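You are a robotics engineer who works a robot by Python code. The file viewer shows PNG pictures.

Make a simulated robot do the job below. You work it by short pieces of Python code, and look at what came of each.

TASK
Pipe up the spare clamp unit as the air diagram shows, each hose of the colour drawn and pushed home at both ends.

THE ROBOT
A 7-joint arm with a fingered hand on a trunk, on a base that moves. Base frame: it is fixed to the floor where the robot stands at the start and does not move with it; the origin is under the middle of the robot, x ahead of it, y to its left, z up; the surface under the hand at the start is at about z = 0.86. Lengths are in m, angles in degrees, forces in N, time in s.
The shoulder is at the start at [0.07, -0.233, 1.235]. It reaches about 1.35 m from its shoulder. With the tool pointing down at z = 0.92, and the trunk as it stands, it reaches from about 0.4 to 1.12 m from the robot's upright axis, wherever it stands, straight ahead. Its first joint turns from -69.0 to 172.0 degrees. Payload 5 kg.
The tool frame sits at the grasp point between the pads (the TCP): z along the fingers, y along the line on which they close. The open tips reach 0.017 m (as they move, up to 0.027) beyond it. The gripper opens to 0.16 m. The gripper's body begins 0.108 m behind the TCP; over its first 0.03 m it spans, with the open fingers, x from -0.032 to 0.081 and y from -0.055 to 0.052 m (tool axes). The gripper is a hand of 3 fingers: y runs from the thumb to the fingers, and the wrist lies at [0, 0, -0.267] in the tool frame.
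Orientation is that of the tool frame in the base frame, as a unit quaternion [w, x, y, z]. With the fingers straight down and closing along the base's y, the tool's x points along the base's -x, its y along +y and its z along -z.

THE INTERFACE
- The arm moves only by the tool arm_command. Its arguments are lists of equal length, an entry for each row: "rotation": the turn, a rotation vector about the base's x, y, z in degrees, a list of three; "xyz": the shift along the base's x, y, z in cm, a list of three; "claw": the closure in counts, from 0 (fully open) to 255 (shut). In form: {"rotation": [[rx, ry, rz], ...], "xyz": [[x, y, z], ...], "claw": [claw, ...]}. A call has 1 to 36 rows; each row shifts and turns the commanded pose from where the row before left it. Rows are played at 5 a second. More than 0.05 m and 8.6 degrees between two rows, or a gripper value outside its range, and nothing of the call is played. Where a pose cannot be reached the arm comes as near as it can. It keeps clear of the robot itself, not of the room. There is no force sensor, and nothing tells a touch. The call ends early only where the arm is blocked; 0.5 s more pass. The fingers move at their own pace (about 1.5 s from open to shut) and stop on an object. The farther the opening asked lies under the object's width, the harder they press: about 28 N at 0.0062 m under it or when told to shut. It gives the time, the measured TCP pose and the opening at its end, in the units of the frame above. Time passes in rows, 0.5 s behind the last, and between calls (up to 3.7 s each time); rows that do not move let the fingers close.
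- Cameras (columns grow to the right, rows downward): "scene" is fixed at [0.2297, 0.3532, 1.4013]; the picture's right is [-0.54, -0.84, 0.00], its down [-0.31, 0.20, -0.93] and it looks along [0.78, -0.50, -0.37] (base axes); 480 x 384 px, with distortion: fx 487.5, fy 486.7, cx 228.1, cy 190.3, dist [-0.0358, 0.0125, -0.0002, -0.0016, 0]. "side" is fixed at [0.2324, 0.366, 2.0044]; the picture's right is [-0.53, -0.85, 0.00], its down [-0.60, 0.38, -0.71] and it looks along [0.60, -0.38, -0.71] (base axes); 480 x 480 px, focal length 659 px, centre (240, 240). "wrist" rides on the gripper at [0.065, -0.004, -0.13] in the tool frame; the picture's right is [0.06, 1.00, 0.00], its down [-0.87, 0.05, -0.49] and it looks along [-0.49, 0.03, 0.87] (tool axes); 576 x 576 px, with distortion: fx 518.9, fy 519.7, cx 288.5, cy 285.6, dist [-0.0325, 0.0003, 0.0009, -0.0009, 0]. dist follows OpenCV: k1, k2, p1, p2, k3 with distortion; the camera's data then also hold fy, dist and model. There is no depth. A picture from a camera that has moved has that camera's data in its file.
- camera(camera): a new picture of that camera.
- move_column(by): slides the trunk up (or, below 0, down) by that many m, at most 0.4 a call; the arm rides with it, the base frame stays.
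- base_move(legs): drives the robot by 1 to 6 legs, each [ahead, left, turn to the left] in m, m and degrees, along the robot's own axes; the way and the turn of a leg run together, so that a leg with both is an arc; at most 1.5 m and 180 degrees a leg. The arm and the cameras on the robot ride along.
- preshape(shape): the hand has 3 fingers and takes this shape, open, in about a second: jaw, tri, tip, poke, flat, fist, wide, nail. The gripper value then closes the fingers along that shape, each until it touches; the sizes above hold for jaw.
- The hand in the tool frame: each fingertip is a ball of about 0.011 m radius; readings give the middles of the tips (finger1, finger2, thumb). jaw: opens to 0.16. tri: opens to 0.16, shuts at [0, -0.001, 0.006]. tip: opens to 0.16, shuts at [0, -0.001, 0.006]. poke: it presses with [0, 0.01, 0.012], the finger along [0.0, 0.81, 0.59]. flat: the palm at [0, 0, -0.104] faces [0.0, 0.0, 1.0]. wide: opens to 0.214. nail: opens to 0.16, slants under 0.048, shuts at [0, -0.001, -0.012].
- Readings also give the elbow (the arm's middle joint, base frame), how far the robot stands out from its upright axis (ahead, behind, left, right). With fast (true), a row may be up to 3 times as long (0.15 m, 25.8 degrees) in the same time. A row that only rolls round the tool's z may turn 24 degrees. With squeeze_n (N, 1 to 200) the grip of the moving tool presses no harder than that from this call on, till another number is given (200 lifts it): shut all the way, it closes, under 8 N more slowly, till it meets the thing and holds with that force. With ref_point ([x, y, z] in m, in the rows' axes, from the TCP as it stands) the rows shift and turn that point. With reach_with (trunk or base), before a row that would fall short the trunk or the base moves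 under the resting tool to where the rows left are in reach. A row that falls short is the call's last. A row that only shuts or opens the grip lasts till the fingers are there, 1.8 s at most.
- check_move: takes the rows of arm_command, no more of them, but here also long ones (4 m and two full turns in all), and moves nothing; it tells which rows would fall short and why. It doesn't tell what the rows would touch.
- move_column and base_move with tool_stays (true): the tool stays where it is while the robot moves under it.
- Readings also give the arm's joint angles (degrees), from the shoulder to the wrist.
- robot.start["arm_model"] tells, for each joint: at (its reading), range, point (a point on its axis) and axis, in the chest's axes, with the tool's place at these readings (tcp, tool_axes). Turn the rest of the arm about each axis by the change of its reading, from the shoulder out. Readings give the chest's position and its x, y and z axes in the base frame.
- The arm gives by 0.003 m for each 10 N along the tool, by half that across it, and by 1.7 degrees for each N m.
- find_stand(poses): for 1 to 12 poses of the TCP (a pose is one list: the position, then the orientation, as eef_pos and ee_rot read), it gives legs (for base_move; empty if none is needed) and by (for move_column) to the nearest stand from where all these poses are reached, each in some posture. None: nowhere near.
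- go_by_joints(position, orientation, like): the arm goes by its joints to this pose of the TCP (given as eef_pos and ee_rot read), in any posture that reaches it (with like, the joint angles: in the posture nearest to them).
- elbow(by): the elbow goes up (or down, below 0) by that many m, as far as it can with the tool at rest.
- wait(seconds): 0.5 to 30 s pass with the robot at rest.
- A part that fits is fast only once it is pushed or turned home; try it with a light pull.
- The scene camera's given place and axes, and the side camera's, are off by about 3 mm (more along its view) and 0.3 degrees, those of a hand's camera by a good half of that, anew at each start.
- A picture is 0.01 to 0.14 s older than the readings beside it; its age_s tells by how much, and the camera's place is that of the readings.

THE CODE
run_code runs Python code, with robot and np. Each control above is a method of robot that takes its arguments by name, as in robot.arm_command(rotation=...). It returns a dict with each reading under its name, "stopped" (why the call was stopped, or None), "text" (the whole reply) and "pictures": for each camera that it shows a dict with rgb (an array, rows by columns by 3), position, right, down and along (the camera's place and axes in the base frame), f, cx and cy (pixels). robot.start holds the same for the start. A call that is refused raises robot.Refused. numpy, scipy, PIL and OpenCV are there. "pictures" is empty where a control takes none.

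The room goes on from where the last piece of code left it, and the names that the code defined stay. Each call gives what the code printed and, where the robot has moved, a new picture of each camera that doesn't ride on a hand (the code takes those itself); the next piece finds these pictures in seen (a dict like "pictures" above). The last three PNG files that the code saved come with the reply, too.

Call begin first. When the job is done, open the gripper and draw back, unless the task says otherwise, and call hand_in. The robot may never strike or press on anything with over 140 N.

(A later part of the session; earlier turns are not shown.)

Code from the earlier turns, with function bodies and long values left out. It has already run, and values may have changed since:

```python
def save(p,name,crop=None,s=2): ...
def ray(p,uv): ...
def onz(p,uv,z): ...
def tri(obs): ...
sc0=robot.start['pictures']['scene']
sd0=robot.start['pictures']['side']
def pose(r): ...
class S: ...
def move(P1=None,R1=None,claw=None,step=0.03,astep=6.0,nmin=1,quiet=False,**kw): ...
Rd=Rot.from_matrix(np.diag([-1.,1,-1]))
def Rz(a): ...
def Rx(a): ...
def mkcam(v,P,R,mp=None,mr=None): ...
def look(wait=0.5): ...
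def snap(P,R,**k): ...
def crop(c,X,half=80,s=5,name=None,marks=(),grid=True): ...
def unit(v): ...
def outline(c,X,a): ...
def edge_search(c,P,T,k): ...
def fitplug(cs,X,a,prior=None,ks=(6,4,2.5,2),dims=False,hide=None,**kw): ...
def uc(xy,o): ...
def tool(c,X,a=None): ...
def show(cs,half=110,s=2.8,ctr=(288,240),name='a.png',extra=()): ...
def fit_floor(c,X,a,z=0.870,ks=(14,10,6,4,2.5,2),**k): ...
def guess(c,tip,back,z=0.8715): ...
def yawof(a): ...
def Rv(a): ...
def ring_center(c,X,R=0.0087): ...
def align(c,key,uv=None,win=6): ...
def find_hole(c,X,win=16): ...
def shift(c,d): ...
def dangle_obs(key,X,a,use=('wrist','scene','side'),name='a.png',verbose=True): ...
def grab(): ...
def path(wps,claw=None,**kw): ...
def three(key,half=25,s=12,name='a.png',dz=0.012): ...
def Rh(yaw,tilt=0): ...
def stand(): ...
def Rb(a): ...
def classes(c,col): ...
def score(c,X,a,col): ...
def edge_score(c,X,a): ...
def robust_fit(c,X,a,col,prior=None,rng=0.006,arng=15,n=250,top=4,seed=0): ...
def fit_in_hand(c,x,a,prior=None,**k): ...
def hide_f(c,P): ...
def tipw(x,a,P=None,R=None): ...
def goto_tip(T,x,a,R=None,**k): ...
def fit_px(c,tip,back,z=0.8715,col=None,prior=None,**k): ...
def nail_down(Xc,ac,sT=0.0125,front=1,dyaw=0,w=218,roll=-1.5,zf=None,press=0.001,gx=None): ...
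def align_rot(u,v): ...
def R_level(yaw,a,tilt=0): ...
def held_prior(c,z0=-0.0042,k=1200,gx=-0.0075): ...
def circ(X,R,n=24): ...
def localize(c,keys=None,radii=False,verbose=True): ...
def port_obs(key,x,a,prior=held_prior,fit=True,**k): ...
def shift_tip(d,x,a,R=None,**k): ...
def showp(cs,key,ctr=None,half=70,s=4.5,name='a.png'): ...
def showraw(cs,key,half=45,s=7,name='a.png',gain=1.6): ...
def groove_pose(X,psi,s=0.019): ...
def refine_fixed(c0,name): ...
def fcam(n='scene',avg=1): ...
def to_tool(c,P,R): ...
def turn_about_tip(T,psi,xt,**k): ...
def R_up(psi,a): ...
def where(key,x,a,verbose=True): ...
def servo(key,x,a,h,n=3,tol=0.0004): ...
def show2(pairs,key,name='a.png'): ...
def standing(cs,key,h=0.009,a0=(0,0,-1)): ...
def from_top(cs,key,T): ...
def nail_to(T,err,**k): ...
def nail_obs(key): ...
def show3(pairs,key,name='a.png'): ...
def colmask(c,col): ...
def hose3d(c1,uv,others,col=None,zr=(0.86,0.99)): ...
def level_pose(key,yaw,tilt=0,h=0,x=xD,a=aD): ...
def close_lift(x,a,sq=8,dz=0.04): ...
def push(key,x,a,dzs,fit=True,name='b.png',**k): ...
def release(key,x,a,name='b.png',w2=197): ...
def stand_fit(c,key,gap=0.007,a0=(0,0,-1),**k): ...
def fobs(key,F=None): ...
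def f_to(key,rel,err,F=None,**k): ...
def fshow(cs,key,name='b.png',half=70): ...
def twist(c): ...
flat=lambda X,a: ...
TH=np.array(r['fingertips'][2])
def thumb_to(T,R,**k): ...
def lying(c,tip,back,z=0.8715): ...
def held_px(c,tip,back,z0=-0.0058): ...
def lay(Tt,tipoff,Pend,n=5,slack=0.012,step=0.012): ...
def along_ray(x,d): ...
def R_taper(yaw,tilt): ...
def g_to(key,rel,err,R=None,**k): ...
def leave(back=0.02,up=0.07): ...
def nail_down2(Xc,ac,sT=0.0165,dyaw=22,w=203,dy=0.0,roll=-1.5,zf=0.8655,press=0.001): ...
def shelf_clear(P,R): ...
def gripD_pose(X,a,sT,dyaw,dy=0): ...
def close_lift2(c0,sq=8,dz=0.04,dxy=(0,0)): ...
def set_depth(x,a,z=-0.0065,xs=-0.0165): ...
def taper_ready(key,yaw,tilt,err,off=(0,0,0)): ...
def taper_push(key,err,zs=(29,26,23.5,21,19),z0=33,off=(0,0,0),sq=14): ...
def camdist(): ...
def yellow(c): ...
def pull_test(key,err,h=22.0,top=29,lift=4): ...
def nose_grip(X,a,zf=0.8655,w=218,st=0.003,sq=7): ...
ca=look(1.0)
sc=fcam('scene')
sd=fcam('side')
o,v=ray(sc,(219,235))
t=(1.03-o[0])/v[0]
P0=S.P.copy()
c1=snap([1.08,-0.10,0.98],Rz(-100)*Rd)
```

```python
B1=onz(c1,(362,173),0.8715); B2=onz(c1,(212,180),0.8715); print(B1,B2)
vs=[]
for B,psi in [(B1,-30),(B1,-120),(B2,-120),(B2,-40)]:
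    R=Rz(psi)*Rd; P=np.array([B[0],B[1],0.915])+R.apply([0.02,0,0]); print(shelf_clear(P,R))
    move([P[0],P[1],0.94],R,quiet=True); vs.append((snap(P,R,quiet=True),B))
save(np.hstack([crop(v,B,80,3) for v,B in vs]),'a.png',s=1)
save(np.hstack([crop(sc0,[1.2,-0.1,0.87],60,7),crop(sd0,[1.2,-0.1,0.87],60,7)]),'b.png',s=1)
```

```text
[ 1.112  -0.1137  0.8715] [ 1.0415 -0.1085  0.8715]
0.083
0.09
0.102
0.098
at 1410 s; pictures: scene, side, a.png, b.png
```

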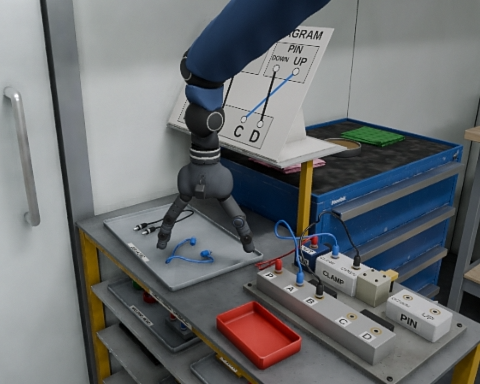

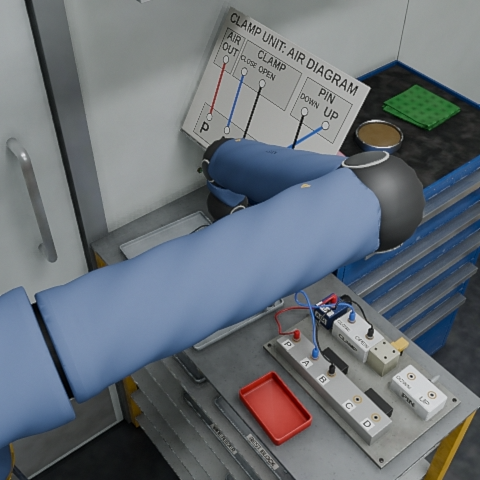

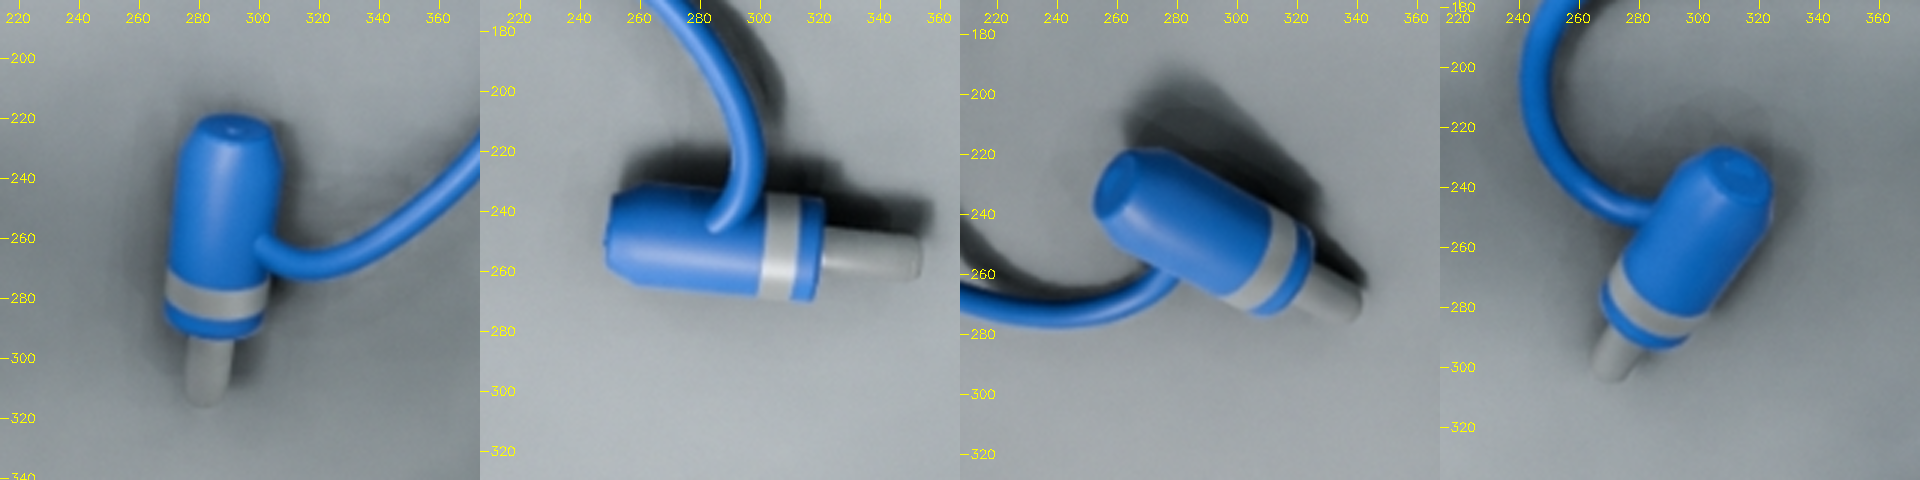

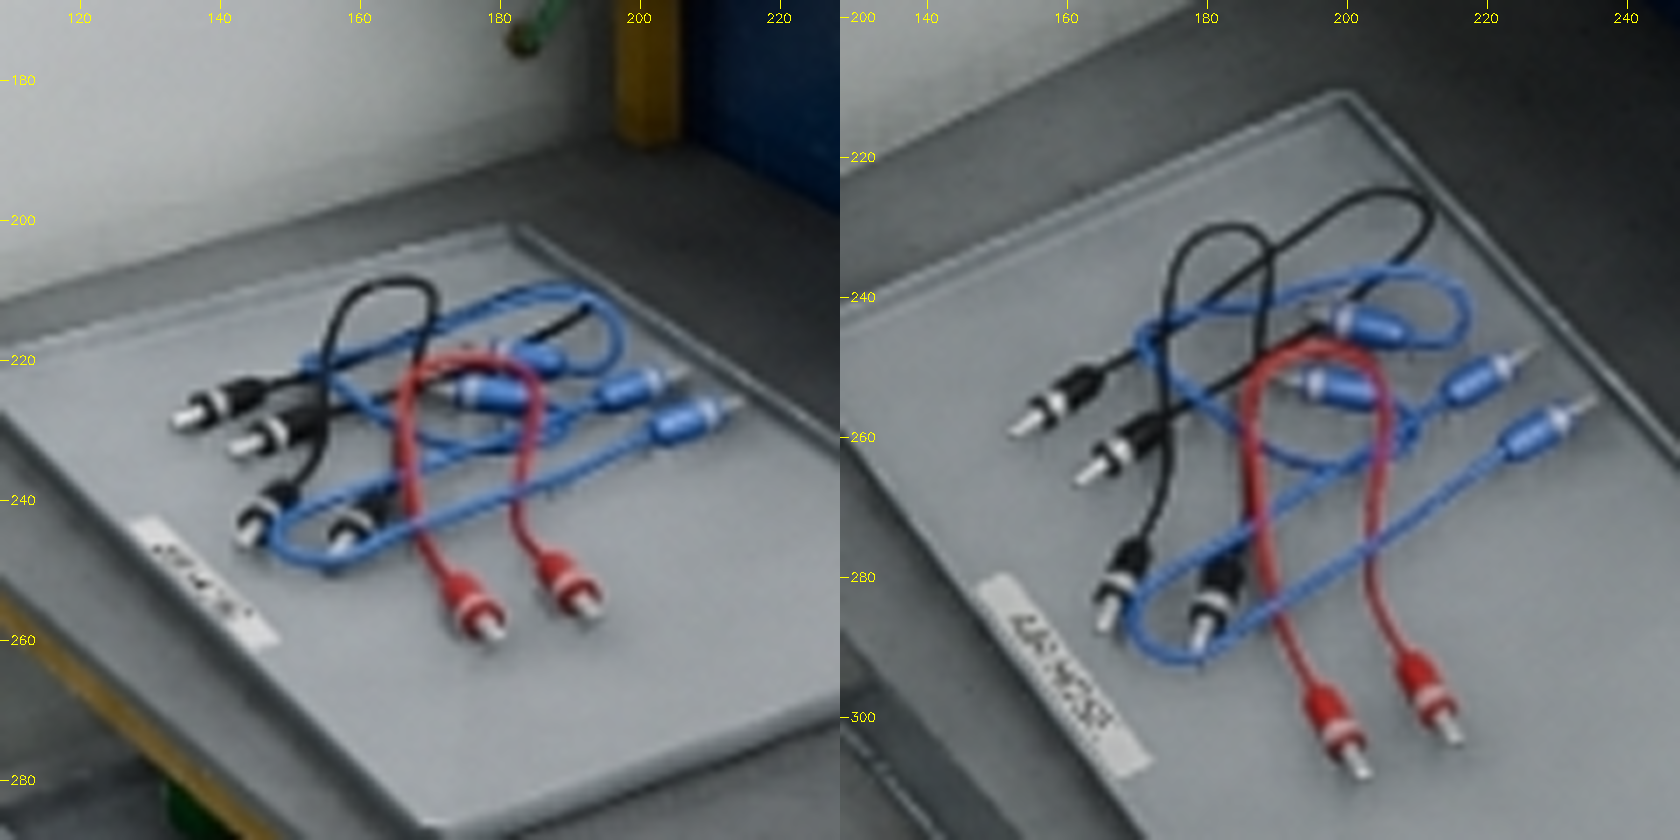

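```python
v=vs[1][0]
X,a=lying(v,(354,255),(249,250)); print(X,a,yawof(a))
Q=X-0.016*a
move(S.P+[0,0,0.03],quiet=True)
robot.preshape(shape='jaw'); S.claw=0
R=Rz(-40)*Rd*Rx(-10)
def arcp(t,r=0.026,z=0.879): return np.array([Q[0]+r*np.cos(np.radians(t)),Q[1]+r*np.sin(np.radians(t)),z])+np.array([0.0015,0.0015,0.001])
y0=yawof(a)
T0=arcp(y0+33,r=0.029); print(T0, shelf_clear(T0-R.apply(TH),R))
thumb_to(T0+[0,0,0.05],R,quiet=True); thumb_to(T0+[0,0,0.012],R,step=0.012)
ca=look(); r=S.last; P_,R_=pose(r); print(P_+R_.apply(ca['tips'][2]))
save(np.hstack([crop(ca,(150,250),150,3,marks=[arcp(t) for t in np.arange(y0+33,-130,-15)]),crop(fcam('scene'),Q,50,9)]),'a.png',s=1)
```

```text
plug [ 1.122  -0.1203  0.8715] [ 0.8426 -0.5386 -0.0035] yaw -32.6 score 5.18
[ 1.1219 -0.1204  0.8715] [ 0.8426 -0.5386  0.    ] -32.588394648869794
[ 1.139 -0.11   0.88 ] 0.101
 t 1415.2 P [ 1.1954 -0.041   0.9104] err mm [-1.7 -0.7 -2.3] rot err [ 0.1 -0.1 -0.8] w 0.1592 stop None q [88.3, -1.7, -112.5, 86.5, -60.4, 6.6, 44.8]
[ 1.1361 -0.1088  0.889 ]
at 1416 s; pictures: scene, side, a.png
```

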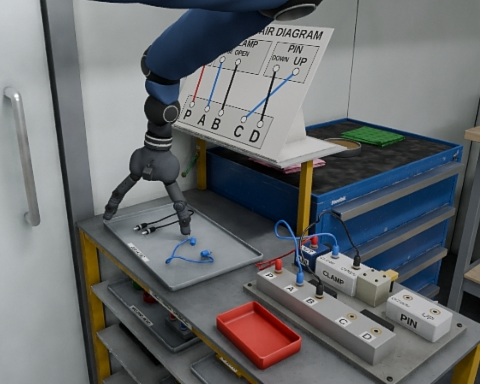

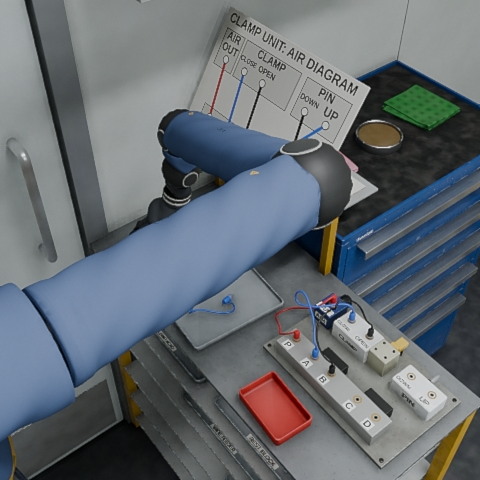

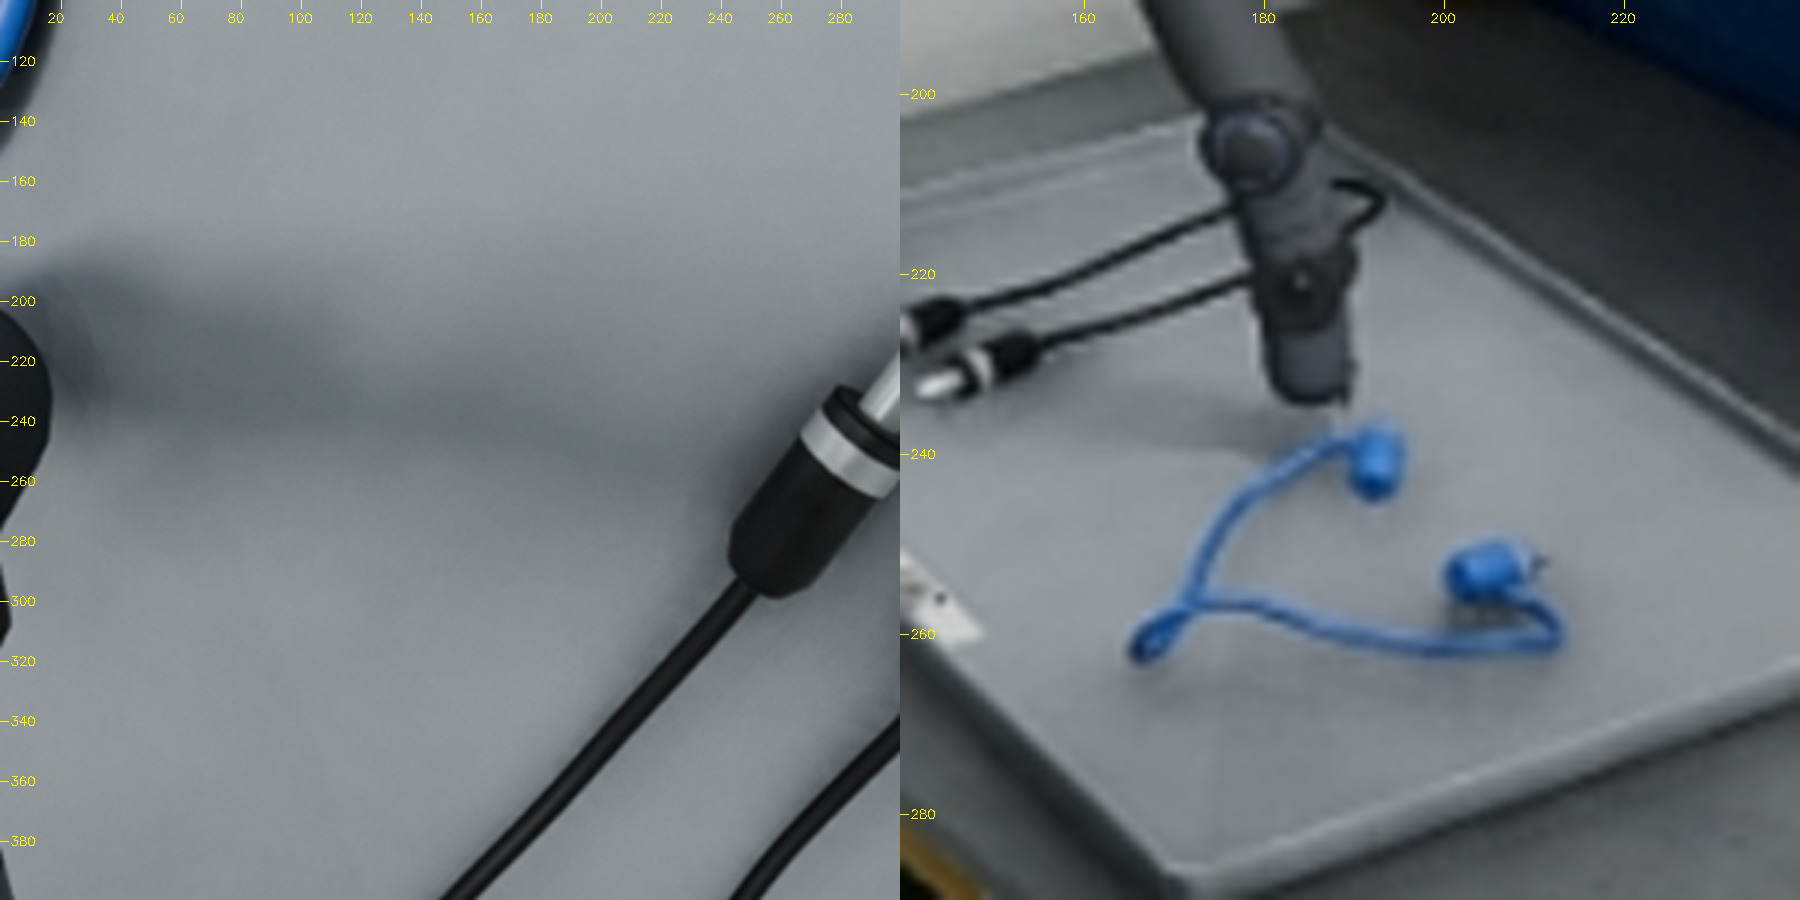

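```python
thumb_to(T0,R,step=0.005,quiet=True)
ims=[]
for seg in ([-15,-30,-45],[-60,-75],[-90,-105]):
    path([(arcp(t,r=0.025)-R.apply(TH),None,0.005) for t in seg])
    ims.append(crop(fcam('scene'),Q,40,7))
save(np.hstack(ims),'a.png',s=1)
```

```text
t 1418.2 P [ 1.183  -0.0602  0.8999] err mm [-2.8 -2.  -0.8] rot err [ 0.1 -0.1 -0.8] w 0.1592 stop None q [87.7, -0.9, -113.1, 84.9, -60.0, 7.0, 42.5]
 t 1419.3 P [ 1.172  -0.0657  0.8999] err mm [-2.6 -1.1 -0.8] rot err [ 0.1 -0.1 -0.8] w 0.1592 stop None q [87.8, 0.2, -113.2, 85.2, -59.9, 7.1, 41.7]
 t 1420.5 P [ 1.1586 -0.0662  0.8991] err mm [-3.  -1.6 -1.6] rot err [ 0.1 -0.1 -0.8] w 0.1592 stop None q [87.9, 1.5, -113.2, 86.6, -59.9, 6.6, 41.7]
at 1420 s; pictures: scene, side, a.png
```

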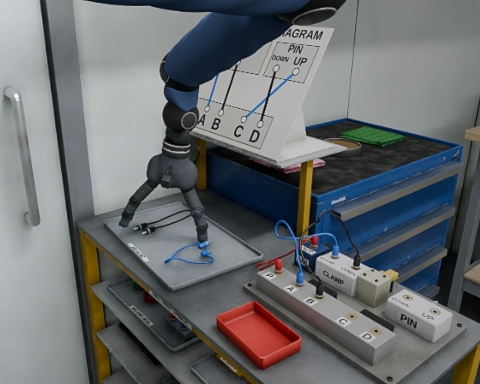

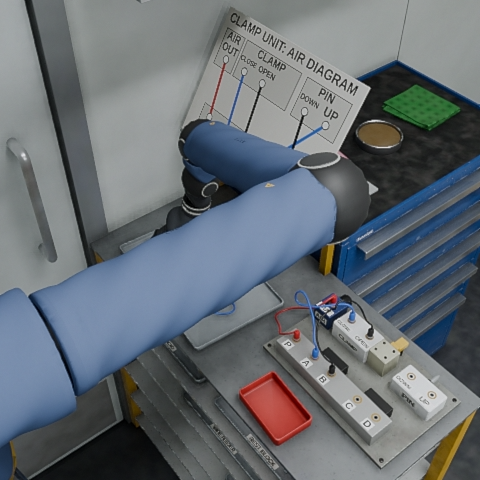

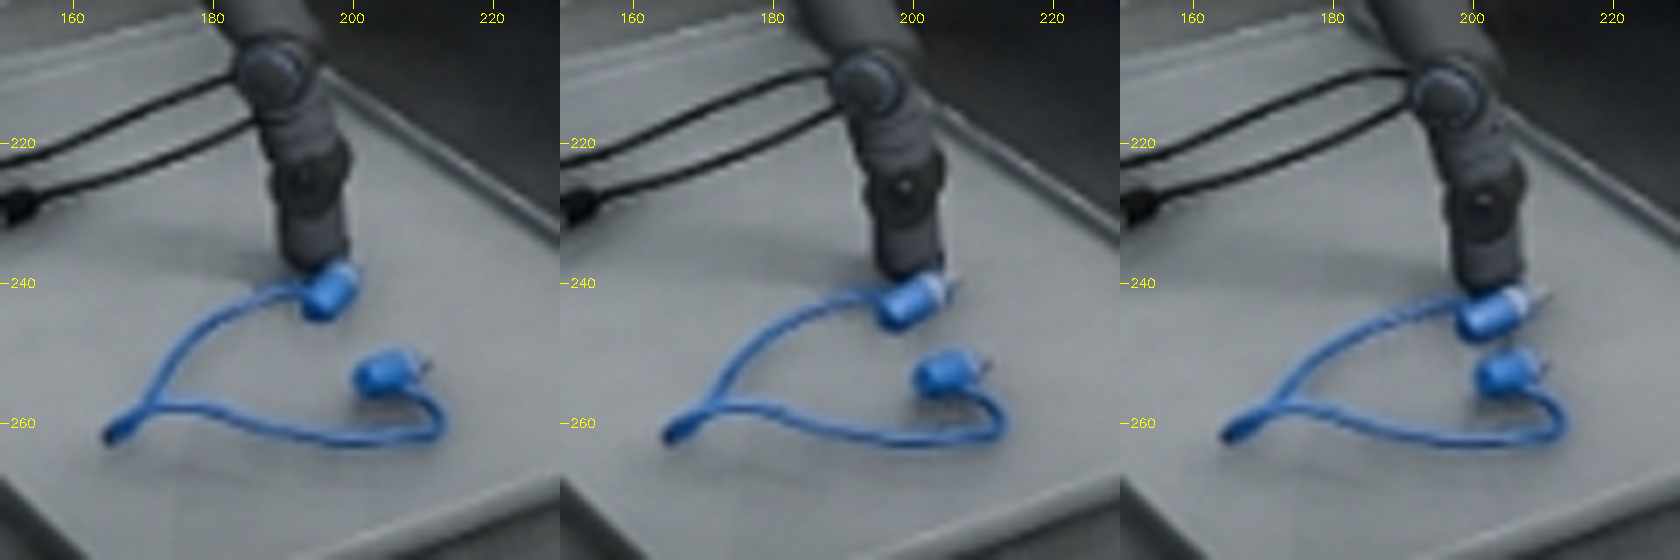

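```python
move(S.P+[0.004,0,0.0],quiet=True); move(S.P+[0,0,0.04],step=0.012,quiet=True)
c1=snap([1.07,-0.10,0.95],Rz(-80)*Rd)
crop(c1,(288,288),288,2,name='a.png');
```

```text
t 1424.1 P [ 1.068  -0.1036  0.9488] err mm [-2.  -3.6 -1.2] rot err [ 0.1 -0.6 -0.8] w 0.1592 stop None q [89.5, 8.2, -108.2, 94.1, -71.3, -2.1, 81.6]
at 1425 s; pictures: scene, side, a.png
```

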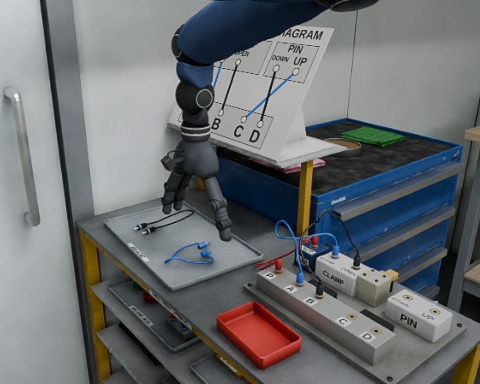

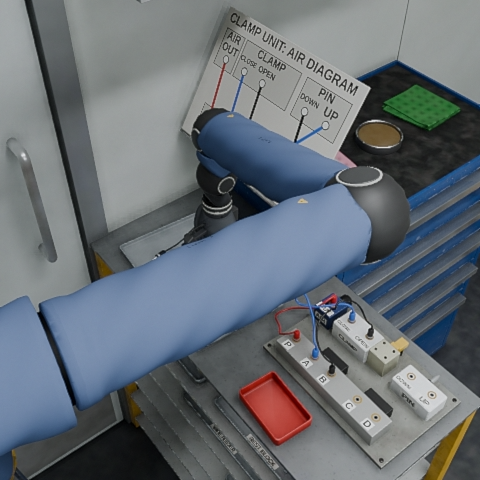

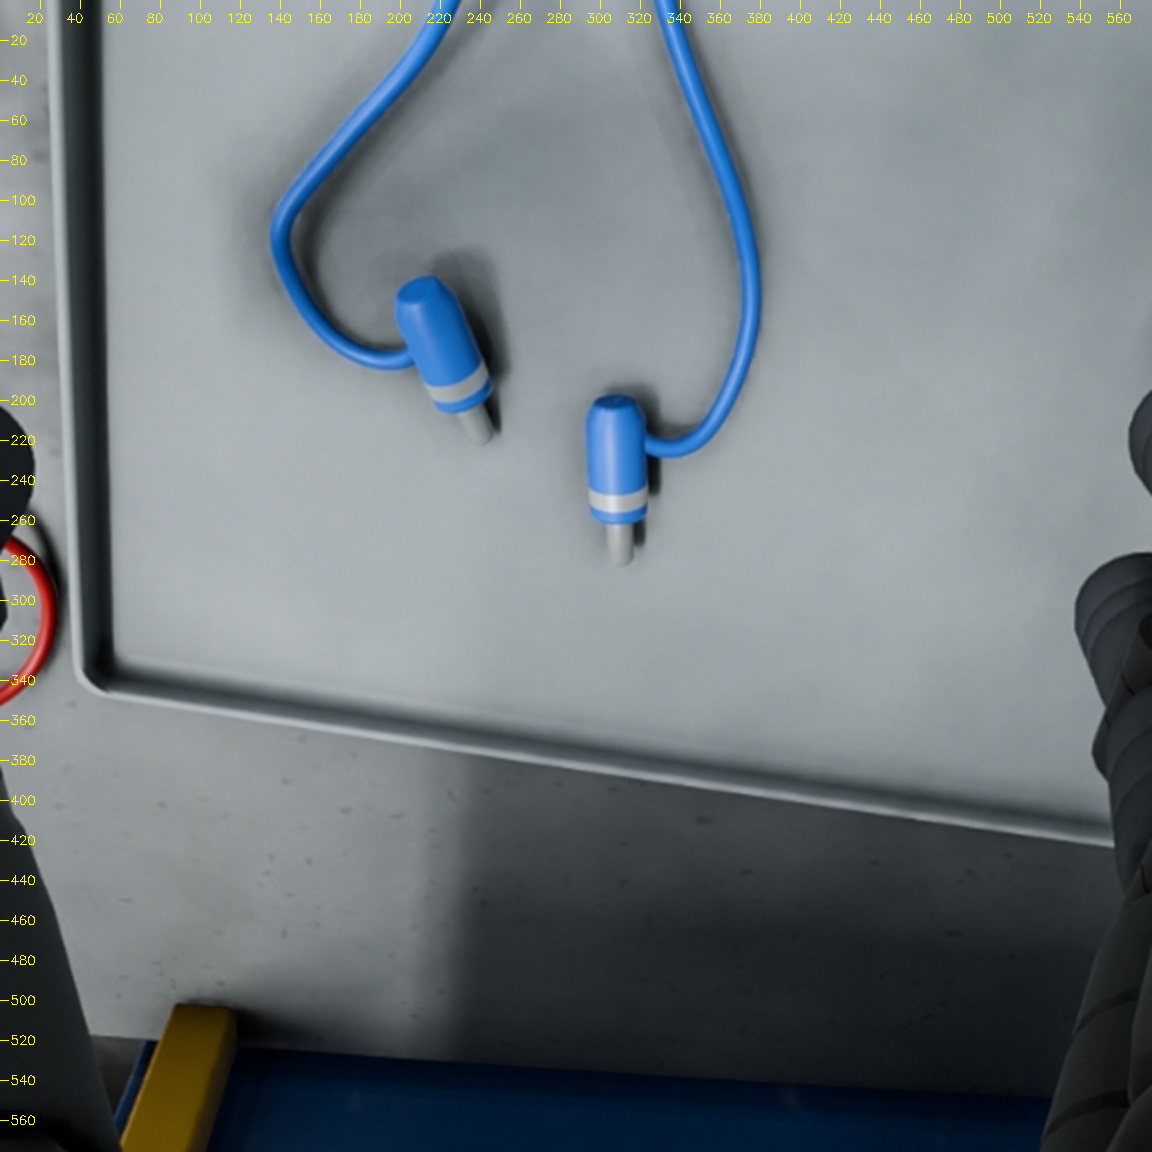

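```python
c2=snap([1.035,-0.10,0.93],Rz(-130)*Rd,quiet=True)
c3=snap([1.035,-0.10,0.93],Rz(-60)*Rd,quiet=True)
robot.preshape(shape='tip'); S.claw=0
save(np.hstack([crop(v,[1.045,-0.11,0.875],110,2.8) for v in (c1,c2,c3)]),'a.png',s=1)
```

```text
at 1431 s; pictures: scene, side, a.png
```

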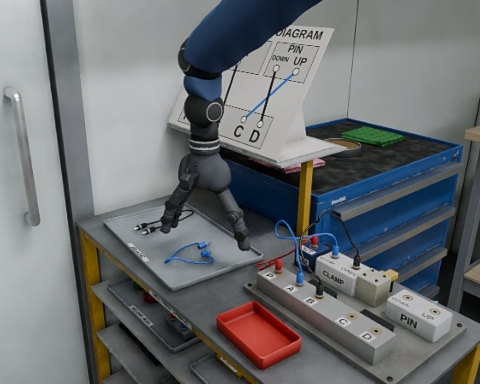

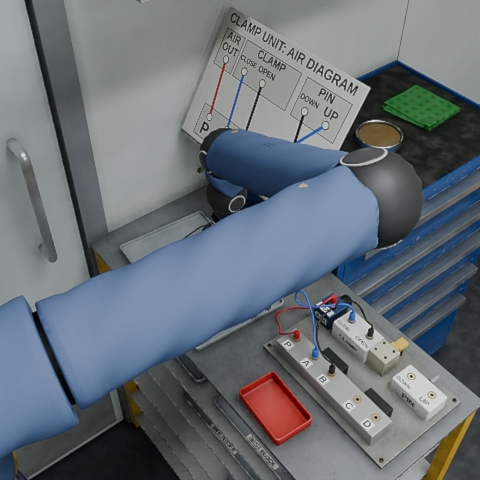

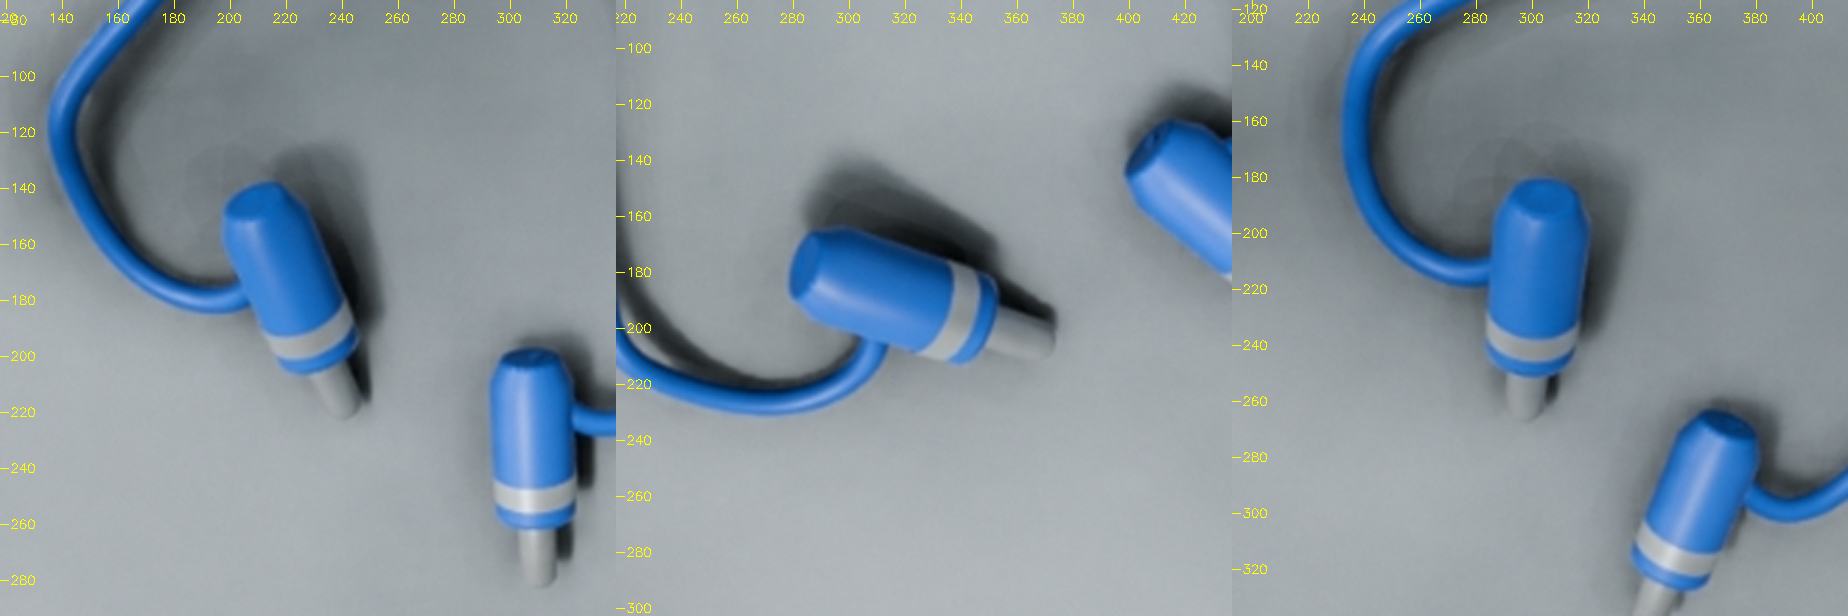

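```python
Bk,e1=tri([(c1,(209,146)),(c2,(284,178)),(c3,(304,188))]); Tp,e2=tri([(c1,(241,217)),(c2,(371,202)),(c3,(297,261))])
print(Bk,e1,Tp,e2,np.linalg.norm(Tp-Bk))
a=unit(Tp-Bk); X=Tp-0.013*a; print(X,a,yawof(a))
for uv in [(280,215),(260,208),(243,187),(237,160),(245,130)]:
    print(hose3d(c3,uv,[c1,c2],zr=(0.855,0.93)))
move(claw=226,quiet=True); robot.wait(seconds=1.2)
ah=unit([a[0],a[1],0]); R=Rz(yawof(a))*Rd
G=X+0.001*ah-R.apply([0,-0.001,0])+[0.001,0.001,0]
ca=snap([G[0],G[1],0.905],R,step=0.008)
crop(ca,(288,240),140,3.5,name='a.png',marks=[X,Tp,Bk]);
```

```text
[ 1.0356 -0.0955  0.878 ] [[1.7, -0.8], [0.1, 2.5], [0.2, -0.9]] [ 1.0538 -0.1278  0.8633] [[3.2, -0.2], [-1.4, 2.8], [-0.3, -0.9]] 0.03987819746846176
[ 1.0479 -0.1173  0.8681] [ 0.4566 -0.8097 -0.3687] -60.58234831400433
(array([ 1.0385, -0.1168,  0.855 ]), np.float64(1.995197355747223))
(array([ 1.0286, -0.1162,  0.8635]), np.float64(1.7823338508605957))
(array([ 1.0182, -0.1127,  0.8635]), np.float64(1.7723940014839172))
(array([ 1.0108, -0.103 ,  0.868 ]), np.float64(1.7917092442512512))
(array([ 1.008 , -0.0907,  0.8735]), np.float64(1.7507390975952148))
 t 1437.4 P [ 1.047  -0.1189  0.9031] err mm [-3.3 -2.2 -1.9] rot err [ 0.3 -0.3 -0.8] w 0.018 stop None q [92.6, 7.3, -117.8, 92.8, -62.2, 1.3, 61.9]
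at 1438 s; pictures: scene, side, a.png
```

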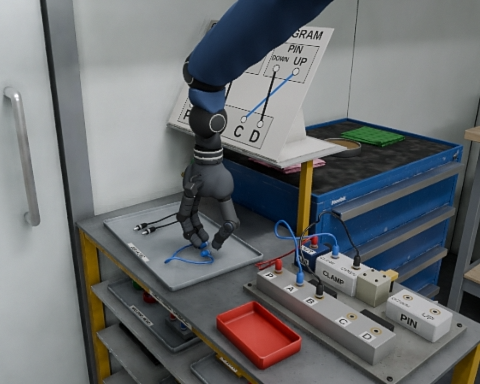

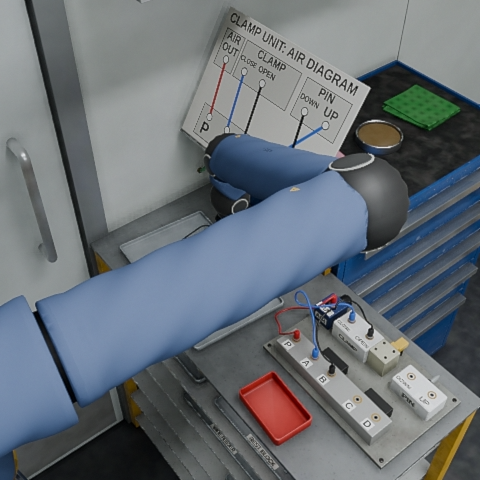

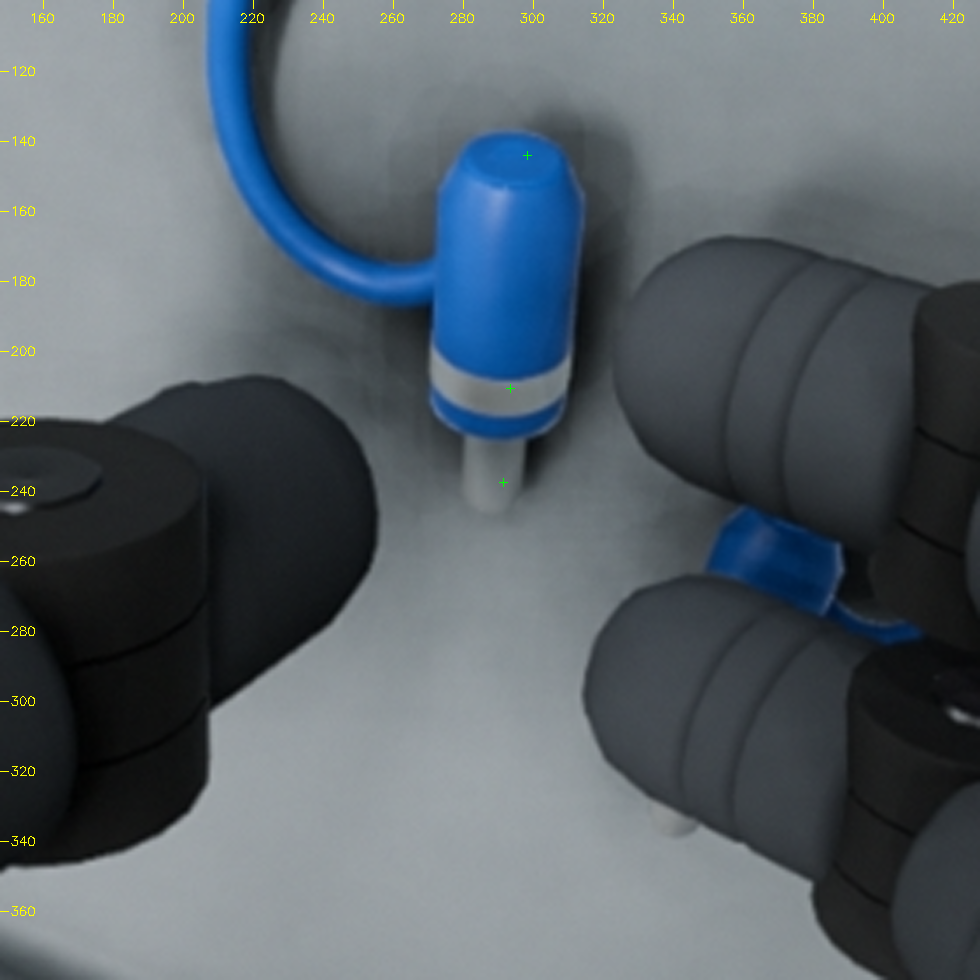

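```python
X1,a1=lying(c1,(311,279),(308,200)); M1=X1-0.010*a1; n1=np.array([-a1[1],a1[0],0]); print(M1,n1)
move(S.P+[0,0,0.035],quiet=True); robot.preshape(shape='jaw'); S.claw=0
R=Rz(-70)*Rd*Rx(-10)
T0=M1-0.019*n1+[0.002,0.002,0]; T0[2]=0.880
print(shelf_clear(T0-R.apply(TH),R))
thumb_to(T0+[0,0,0.04],R,quiet=True); thumb_to(T0,R,step=0.007,quiet=True)
thumb_to(T0+0.055*n1,R,step=0.007,quiet=True)
thumb_to(T0+0.05*n1+[0,0,0.04],R,step=0.012,quiet=True)
robot.preshape(shape='nail'); S.claw=0
c1=snap([1.06,-0.10,0.95],Rz(-70)*Rd)
crop(c1,(288,288),288,2,name='a.png');
```

```text
plug [ 1.0853 -0.1361  0.8717] [ 0.2877 -0.9568 -0.0414] yaw -73.3 score 5.27
[ 1.0825 -0.1268  0.8715] [0.9577 0.2879 0.    ]
0.075
 t 1448.8 P [ 1.057  -0.1019  0.9482] err mm [-3.  -1.9 -1.8] rot err [ 0.1 -0.5 -0.9] w 0.1596 stop None q [91.0, 8.8, -110.4, 95.3, -69.2, -1.1, 72.3]
at 1449 s; pictures: scene, side, a.png
```

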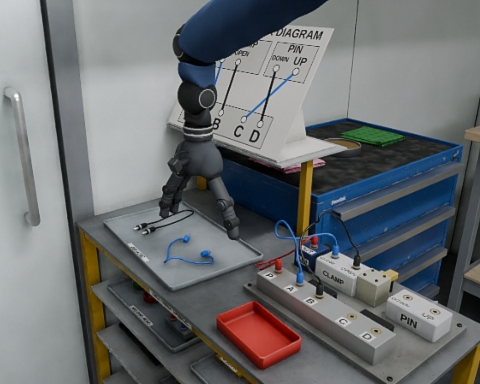

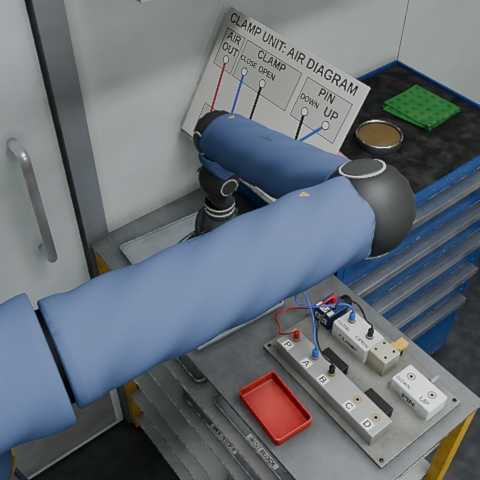

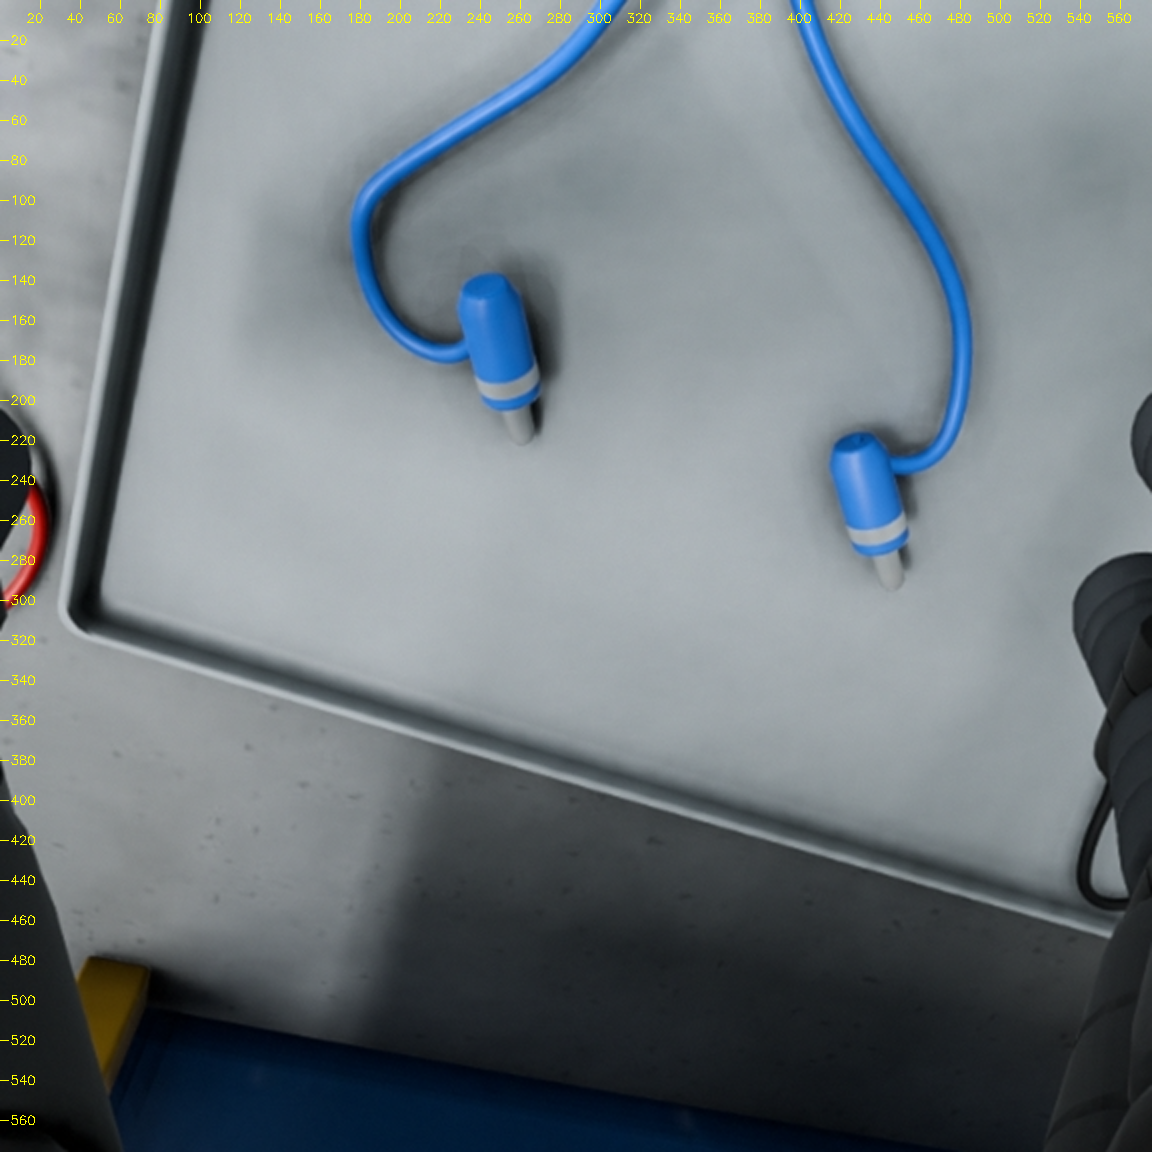

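```python
Tp=onz(c1,(262,217),0.8688); Bk=onz(c1,(243,145),0.8835); a=unit(Tp-Bk); X=Tp-0.0125*a; print(Tp,Bk,np.linalg.norm(Tp-Bk),yawof(a))
move(claw=218,quiet=True); robot.wait(seconds=1.2)
ah=unit([a[0],a[1],0]); R=Rz(yawof(a))*Rd*Rx(-1.5)
G=X+0.001*ah-R.apply([0,-0.001,0])+[0.002,0.0015,0]
move([G[0],G[1],0.92],R,quiet=True)
ca=snap([G[0],G[1],0.888],R,step=0.008)
x,a0=fit_in_hand(ca,*tool(ca,X,a),rng=0.004,arng=8,prior=lambda X_,a_:[(X_[2]-0.8735)*500]); print(x,a0)
show([ca],half=140,s=3.5,ctr=(288,270))
```

```text
[ 1.0543 -0.1243  0.8688] [ 1.0355 -0.0942  0.8835] 0.03836987273211743 -57.93042980270359
 t 1455.7 P [ 1.0495 -0.1173  0.8853] err mm [-2.  -4.  -2.7] rot err [ 0.3 -0.3 -0.6] w 0.0234 stop None q [87.4, 8.9, -113.8, 90.8, -64.5, -2.0, 55.7]
plug world [ 1.0456 -0.1141  0.8781] [ 0.4966 -0.7797 -0.3813] tool [ 0.0041 -0.0029  0.0087] [-0.9246  0.0016  0.381 ] score 5.26
[ 0.0041 -0.0029  0.0087] [-0.9246  0.0016  0.381 ]
at 1456 s; pictures: scene, side, a.png
```

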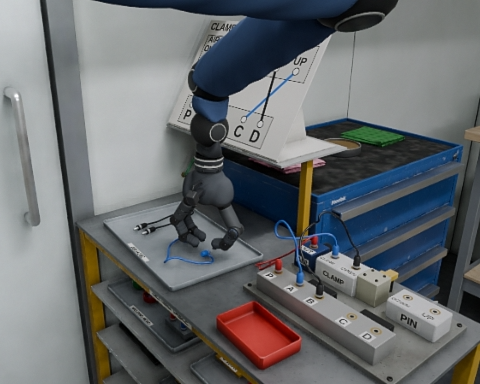

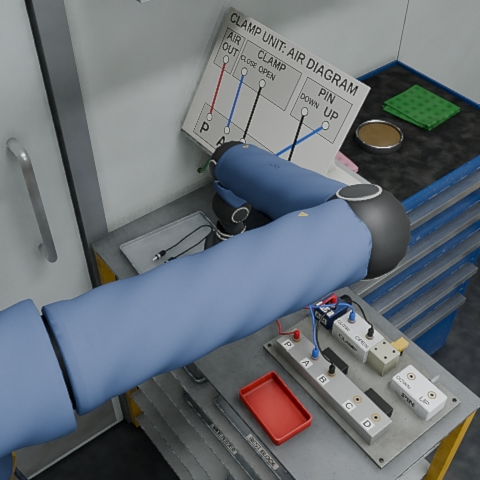

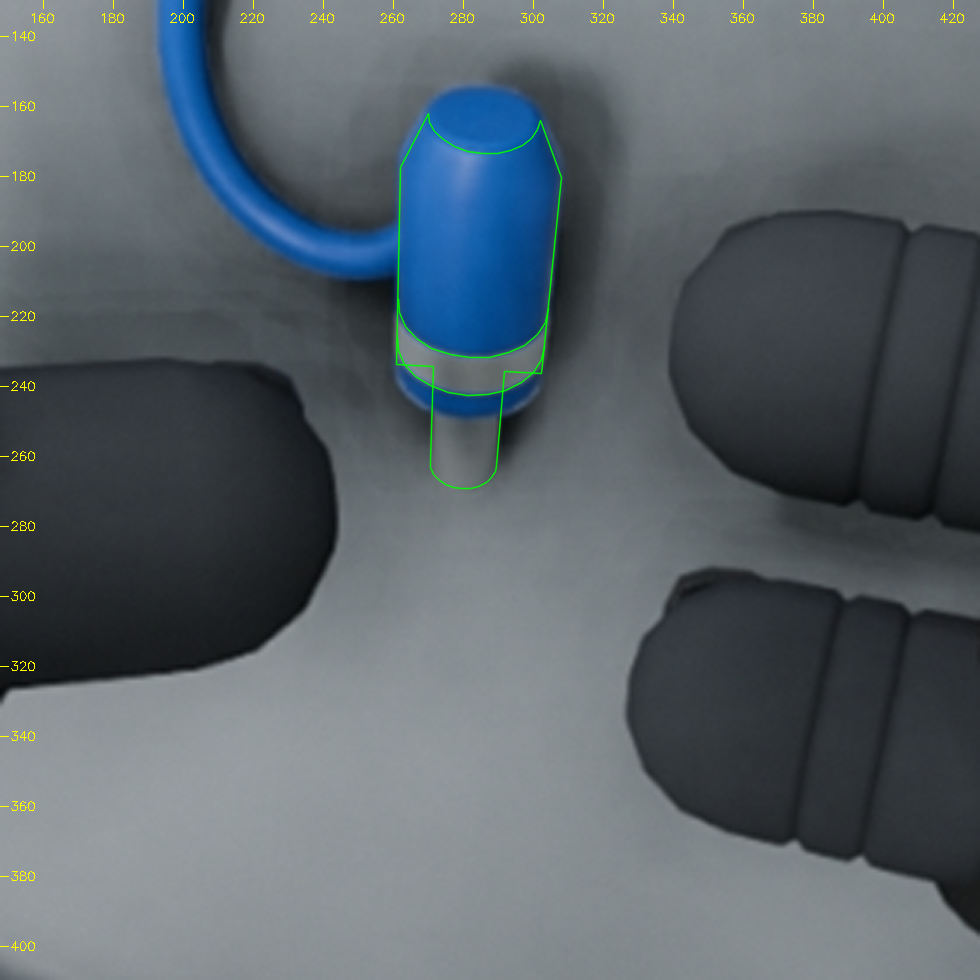

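```python
d=S.R.apply([0.003,-0.002,0]); d[2]=0
move(S.P+d,quiet=True); c0=snap([S.P[0],S.P[1],0.8665],S.R,step=0.005)
move(claw=255,squeeze_n=7,quiet=True); ca=look(2.0); print(ca['tips'].ravel())
cb=snap(S.P+[0,0,0.008],S.R,step=0.004)
save(np.hstack([crop(v,(288,250),150,2.1) for v in (c0,ca,cb)]),'a.png',s=1)
```

```text
t 1458.1 P [ 1.0453 -0.115   0.8643] err mm [-2.9 -3.2 -2.2] rot err [ 0.3 -0.3 -0.6] w 0.0234 stop None q [86.0, 8.9, -114.3, 90.1, -63.7, -3.1, 55.0]
[ 0.015   0.0165 -0.0126 -0.0151  0.0094 -0.0124 -0.0001 -0.0144 -0.0141]
 t 1462.7 P [ 1.0456 -0.1137  0.8731] err mm [-2.6 -1.9 -1.4] rot err [ 0.2 -0.3 -0.6] w 0.0062 stop None q [86.5, 9.1, -113.9, 90.6, -64.1, -2.9, 55.3]
at 1463 s; pictures: scene, side, a.png
```

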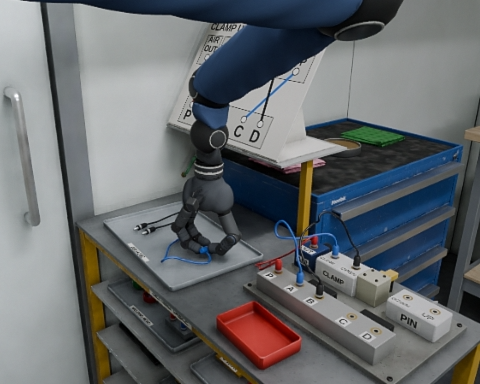

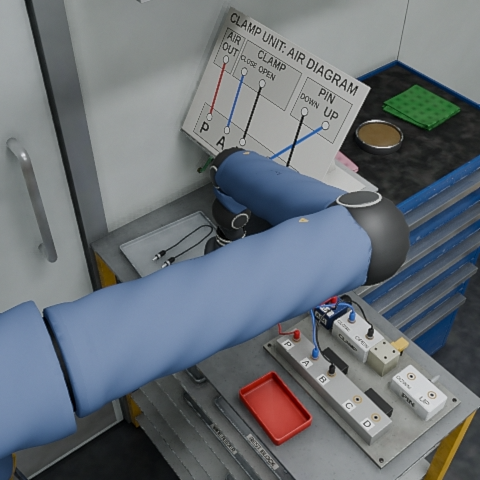

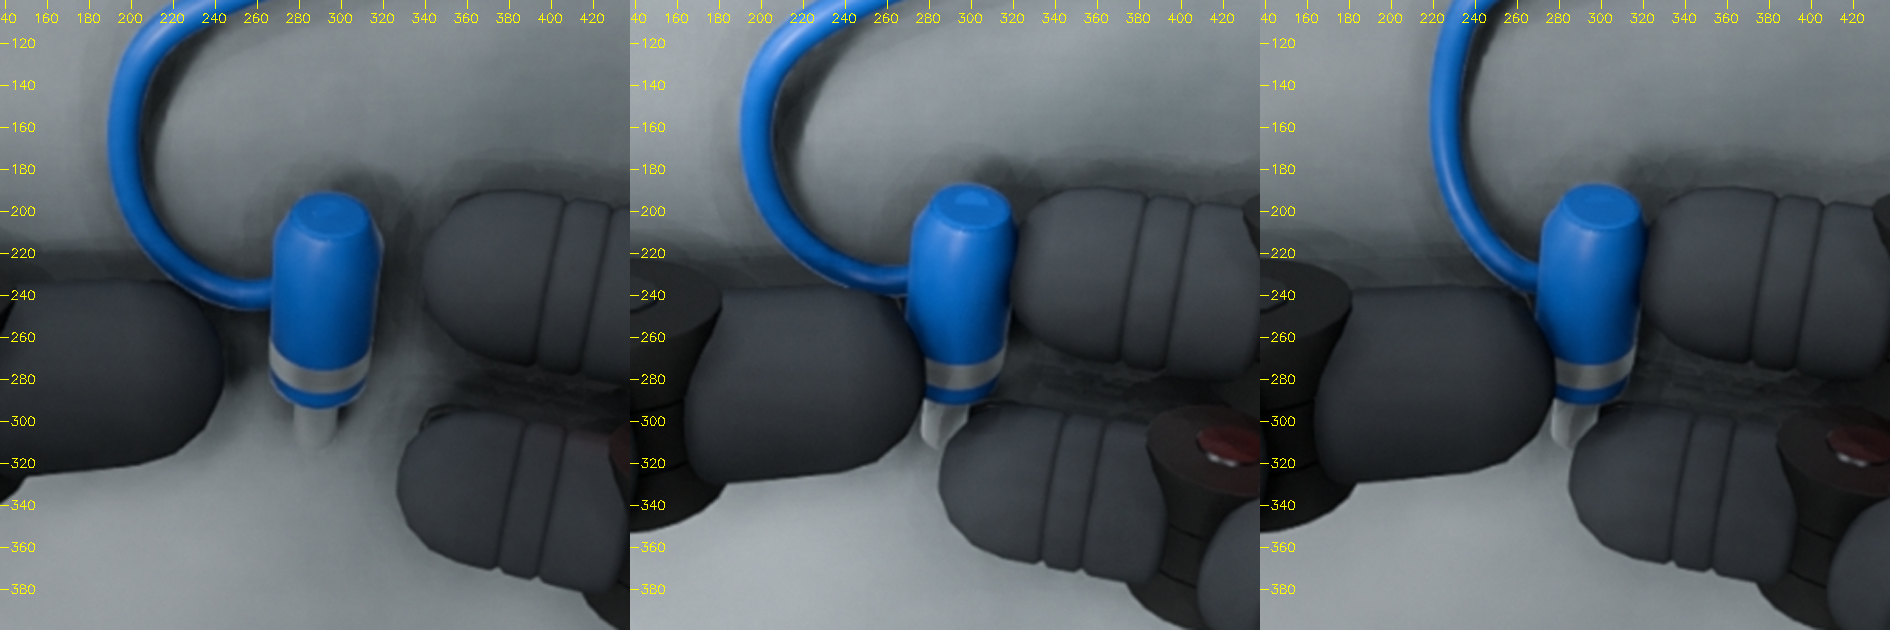

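```python
move(S.P+[0,0,0.016],step=0.004,quiet=True)
piv=S.P+S.R.apply([0.022,0,0]); Rs=S.R; off=Rs.inv().apply(S.P-piv)
vs=[look()]
for ang in (40,80,120):
    R=Rz(ang)*Rs; P=piv+R.apply(off); print(shelf_clear(P,R))
    vs.append(snap(P,R,step=0.004,astep=5,quiet=True))
save(np.hstack([crop(v,(288,200),190,1.3) for v in vs]),'a.png',s=1)
```

```text
0.08
0.094
0.075
at 1472 s; pictures: scene, side, a.png
```

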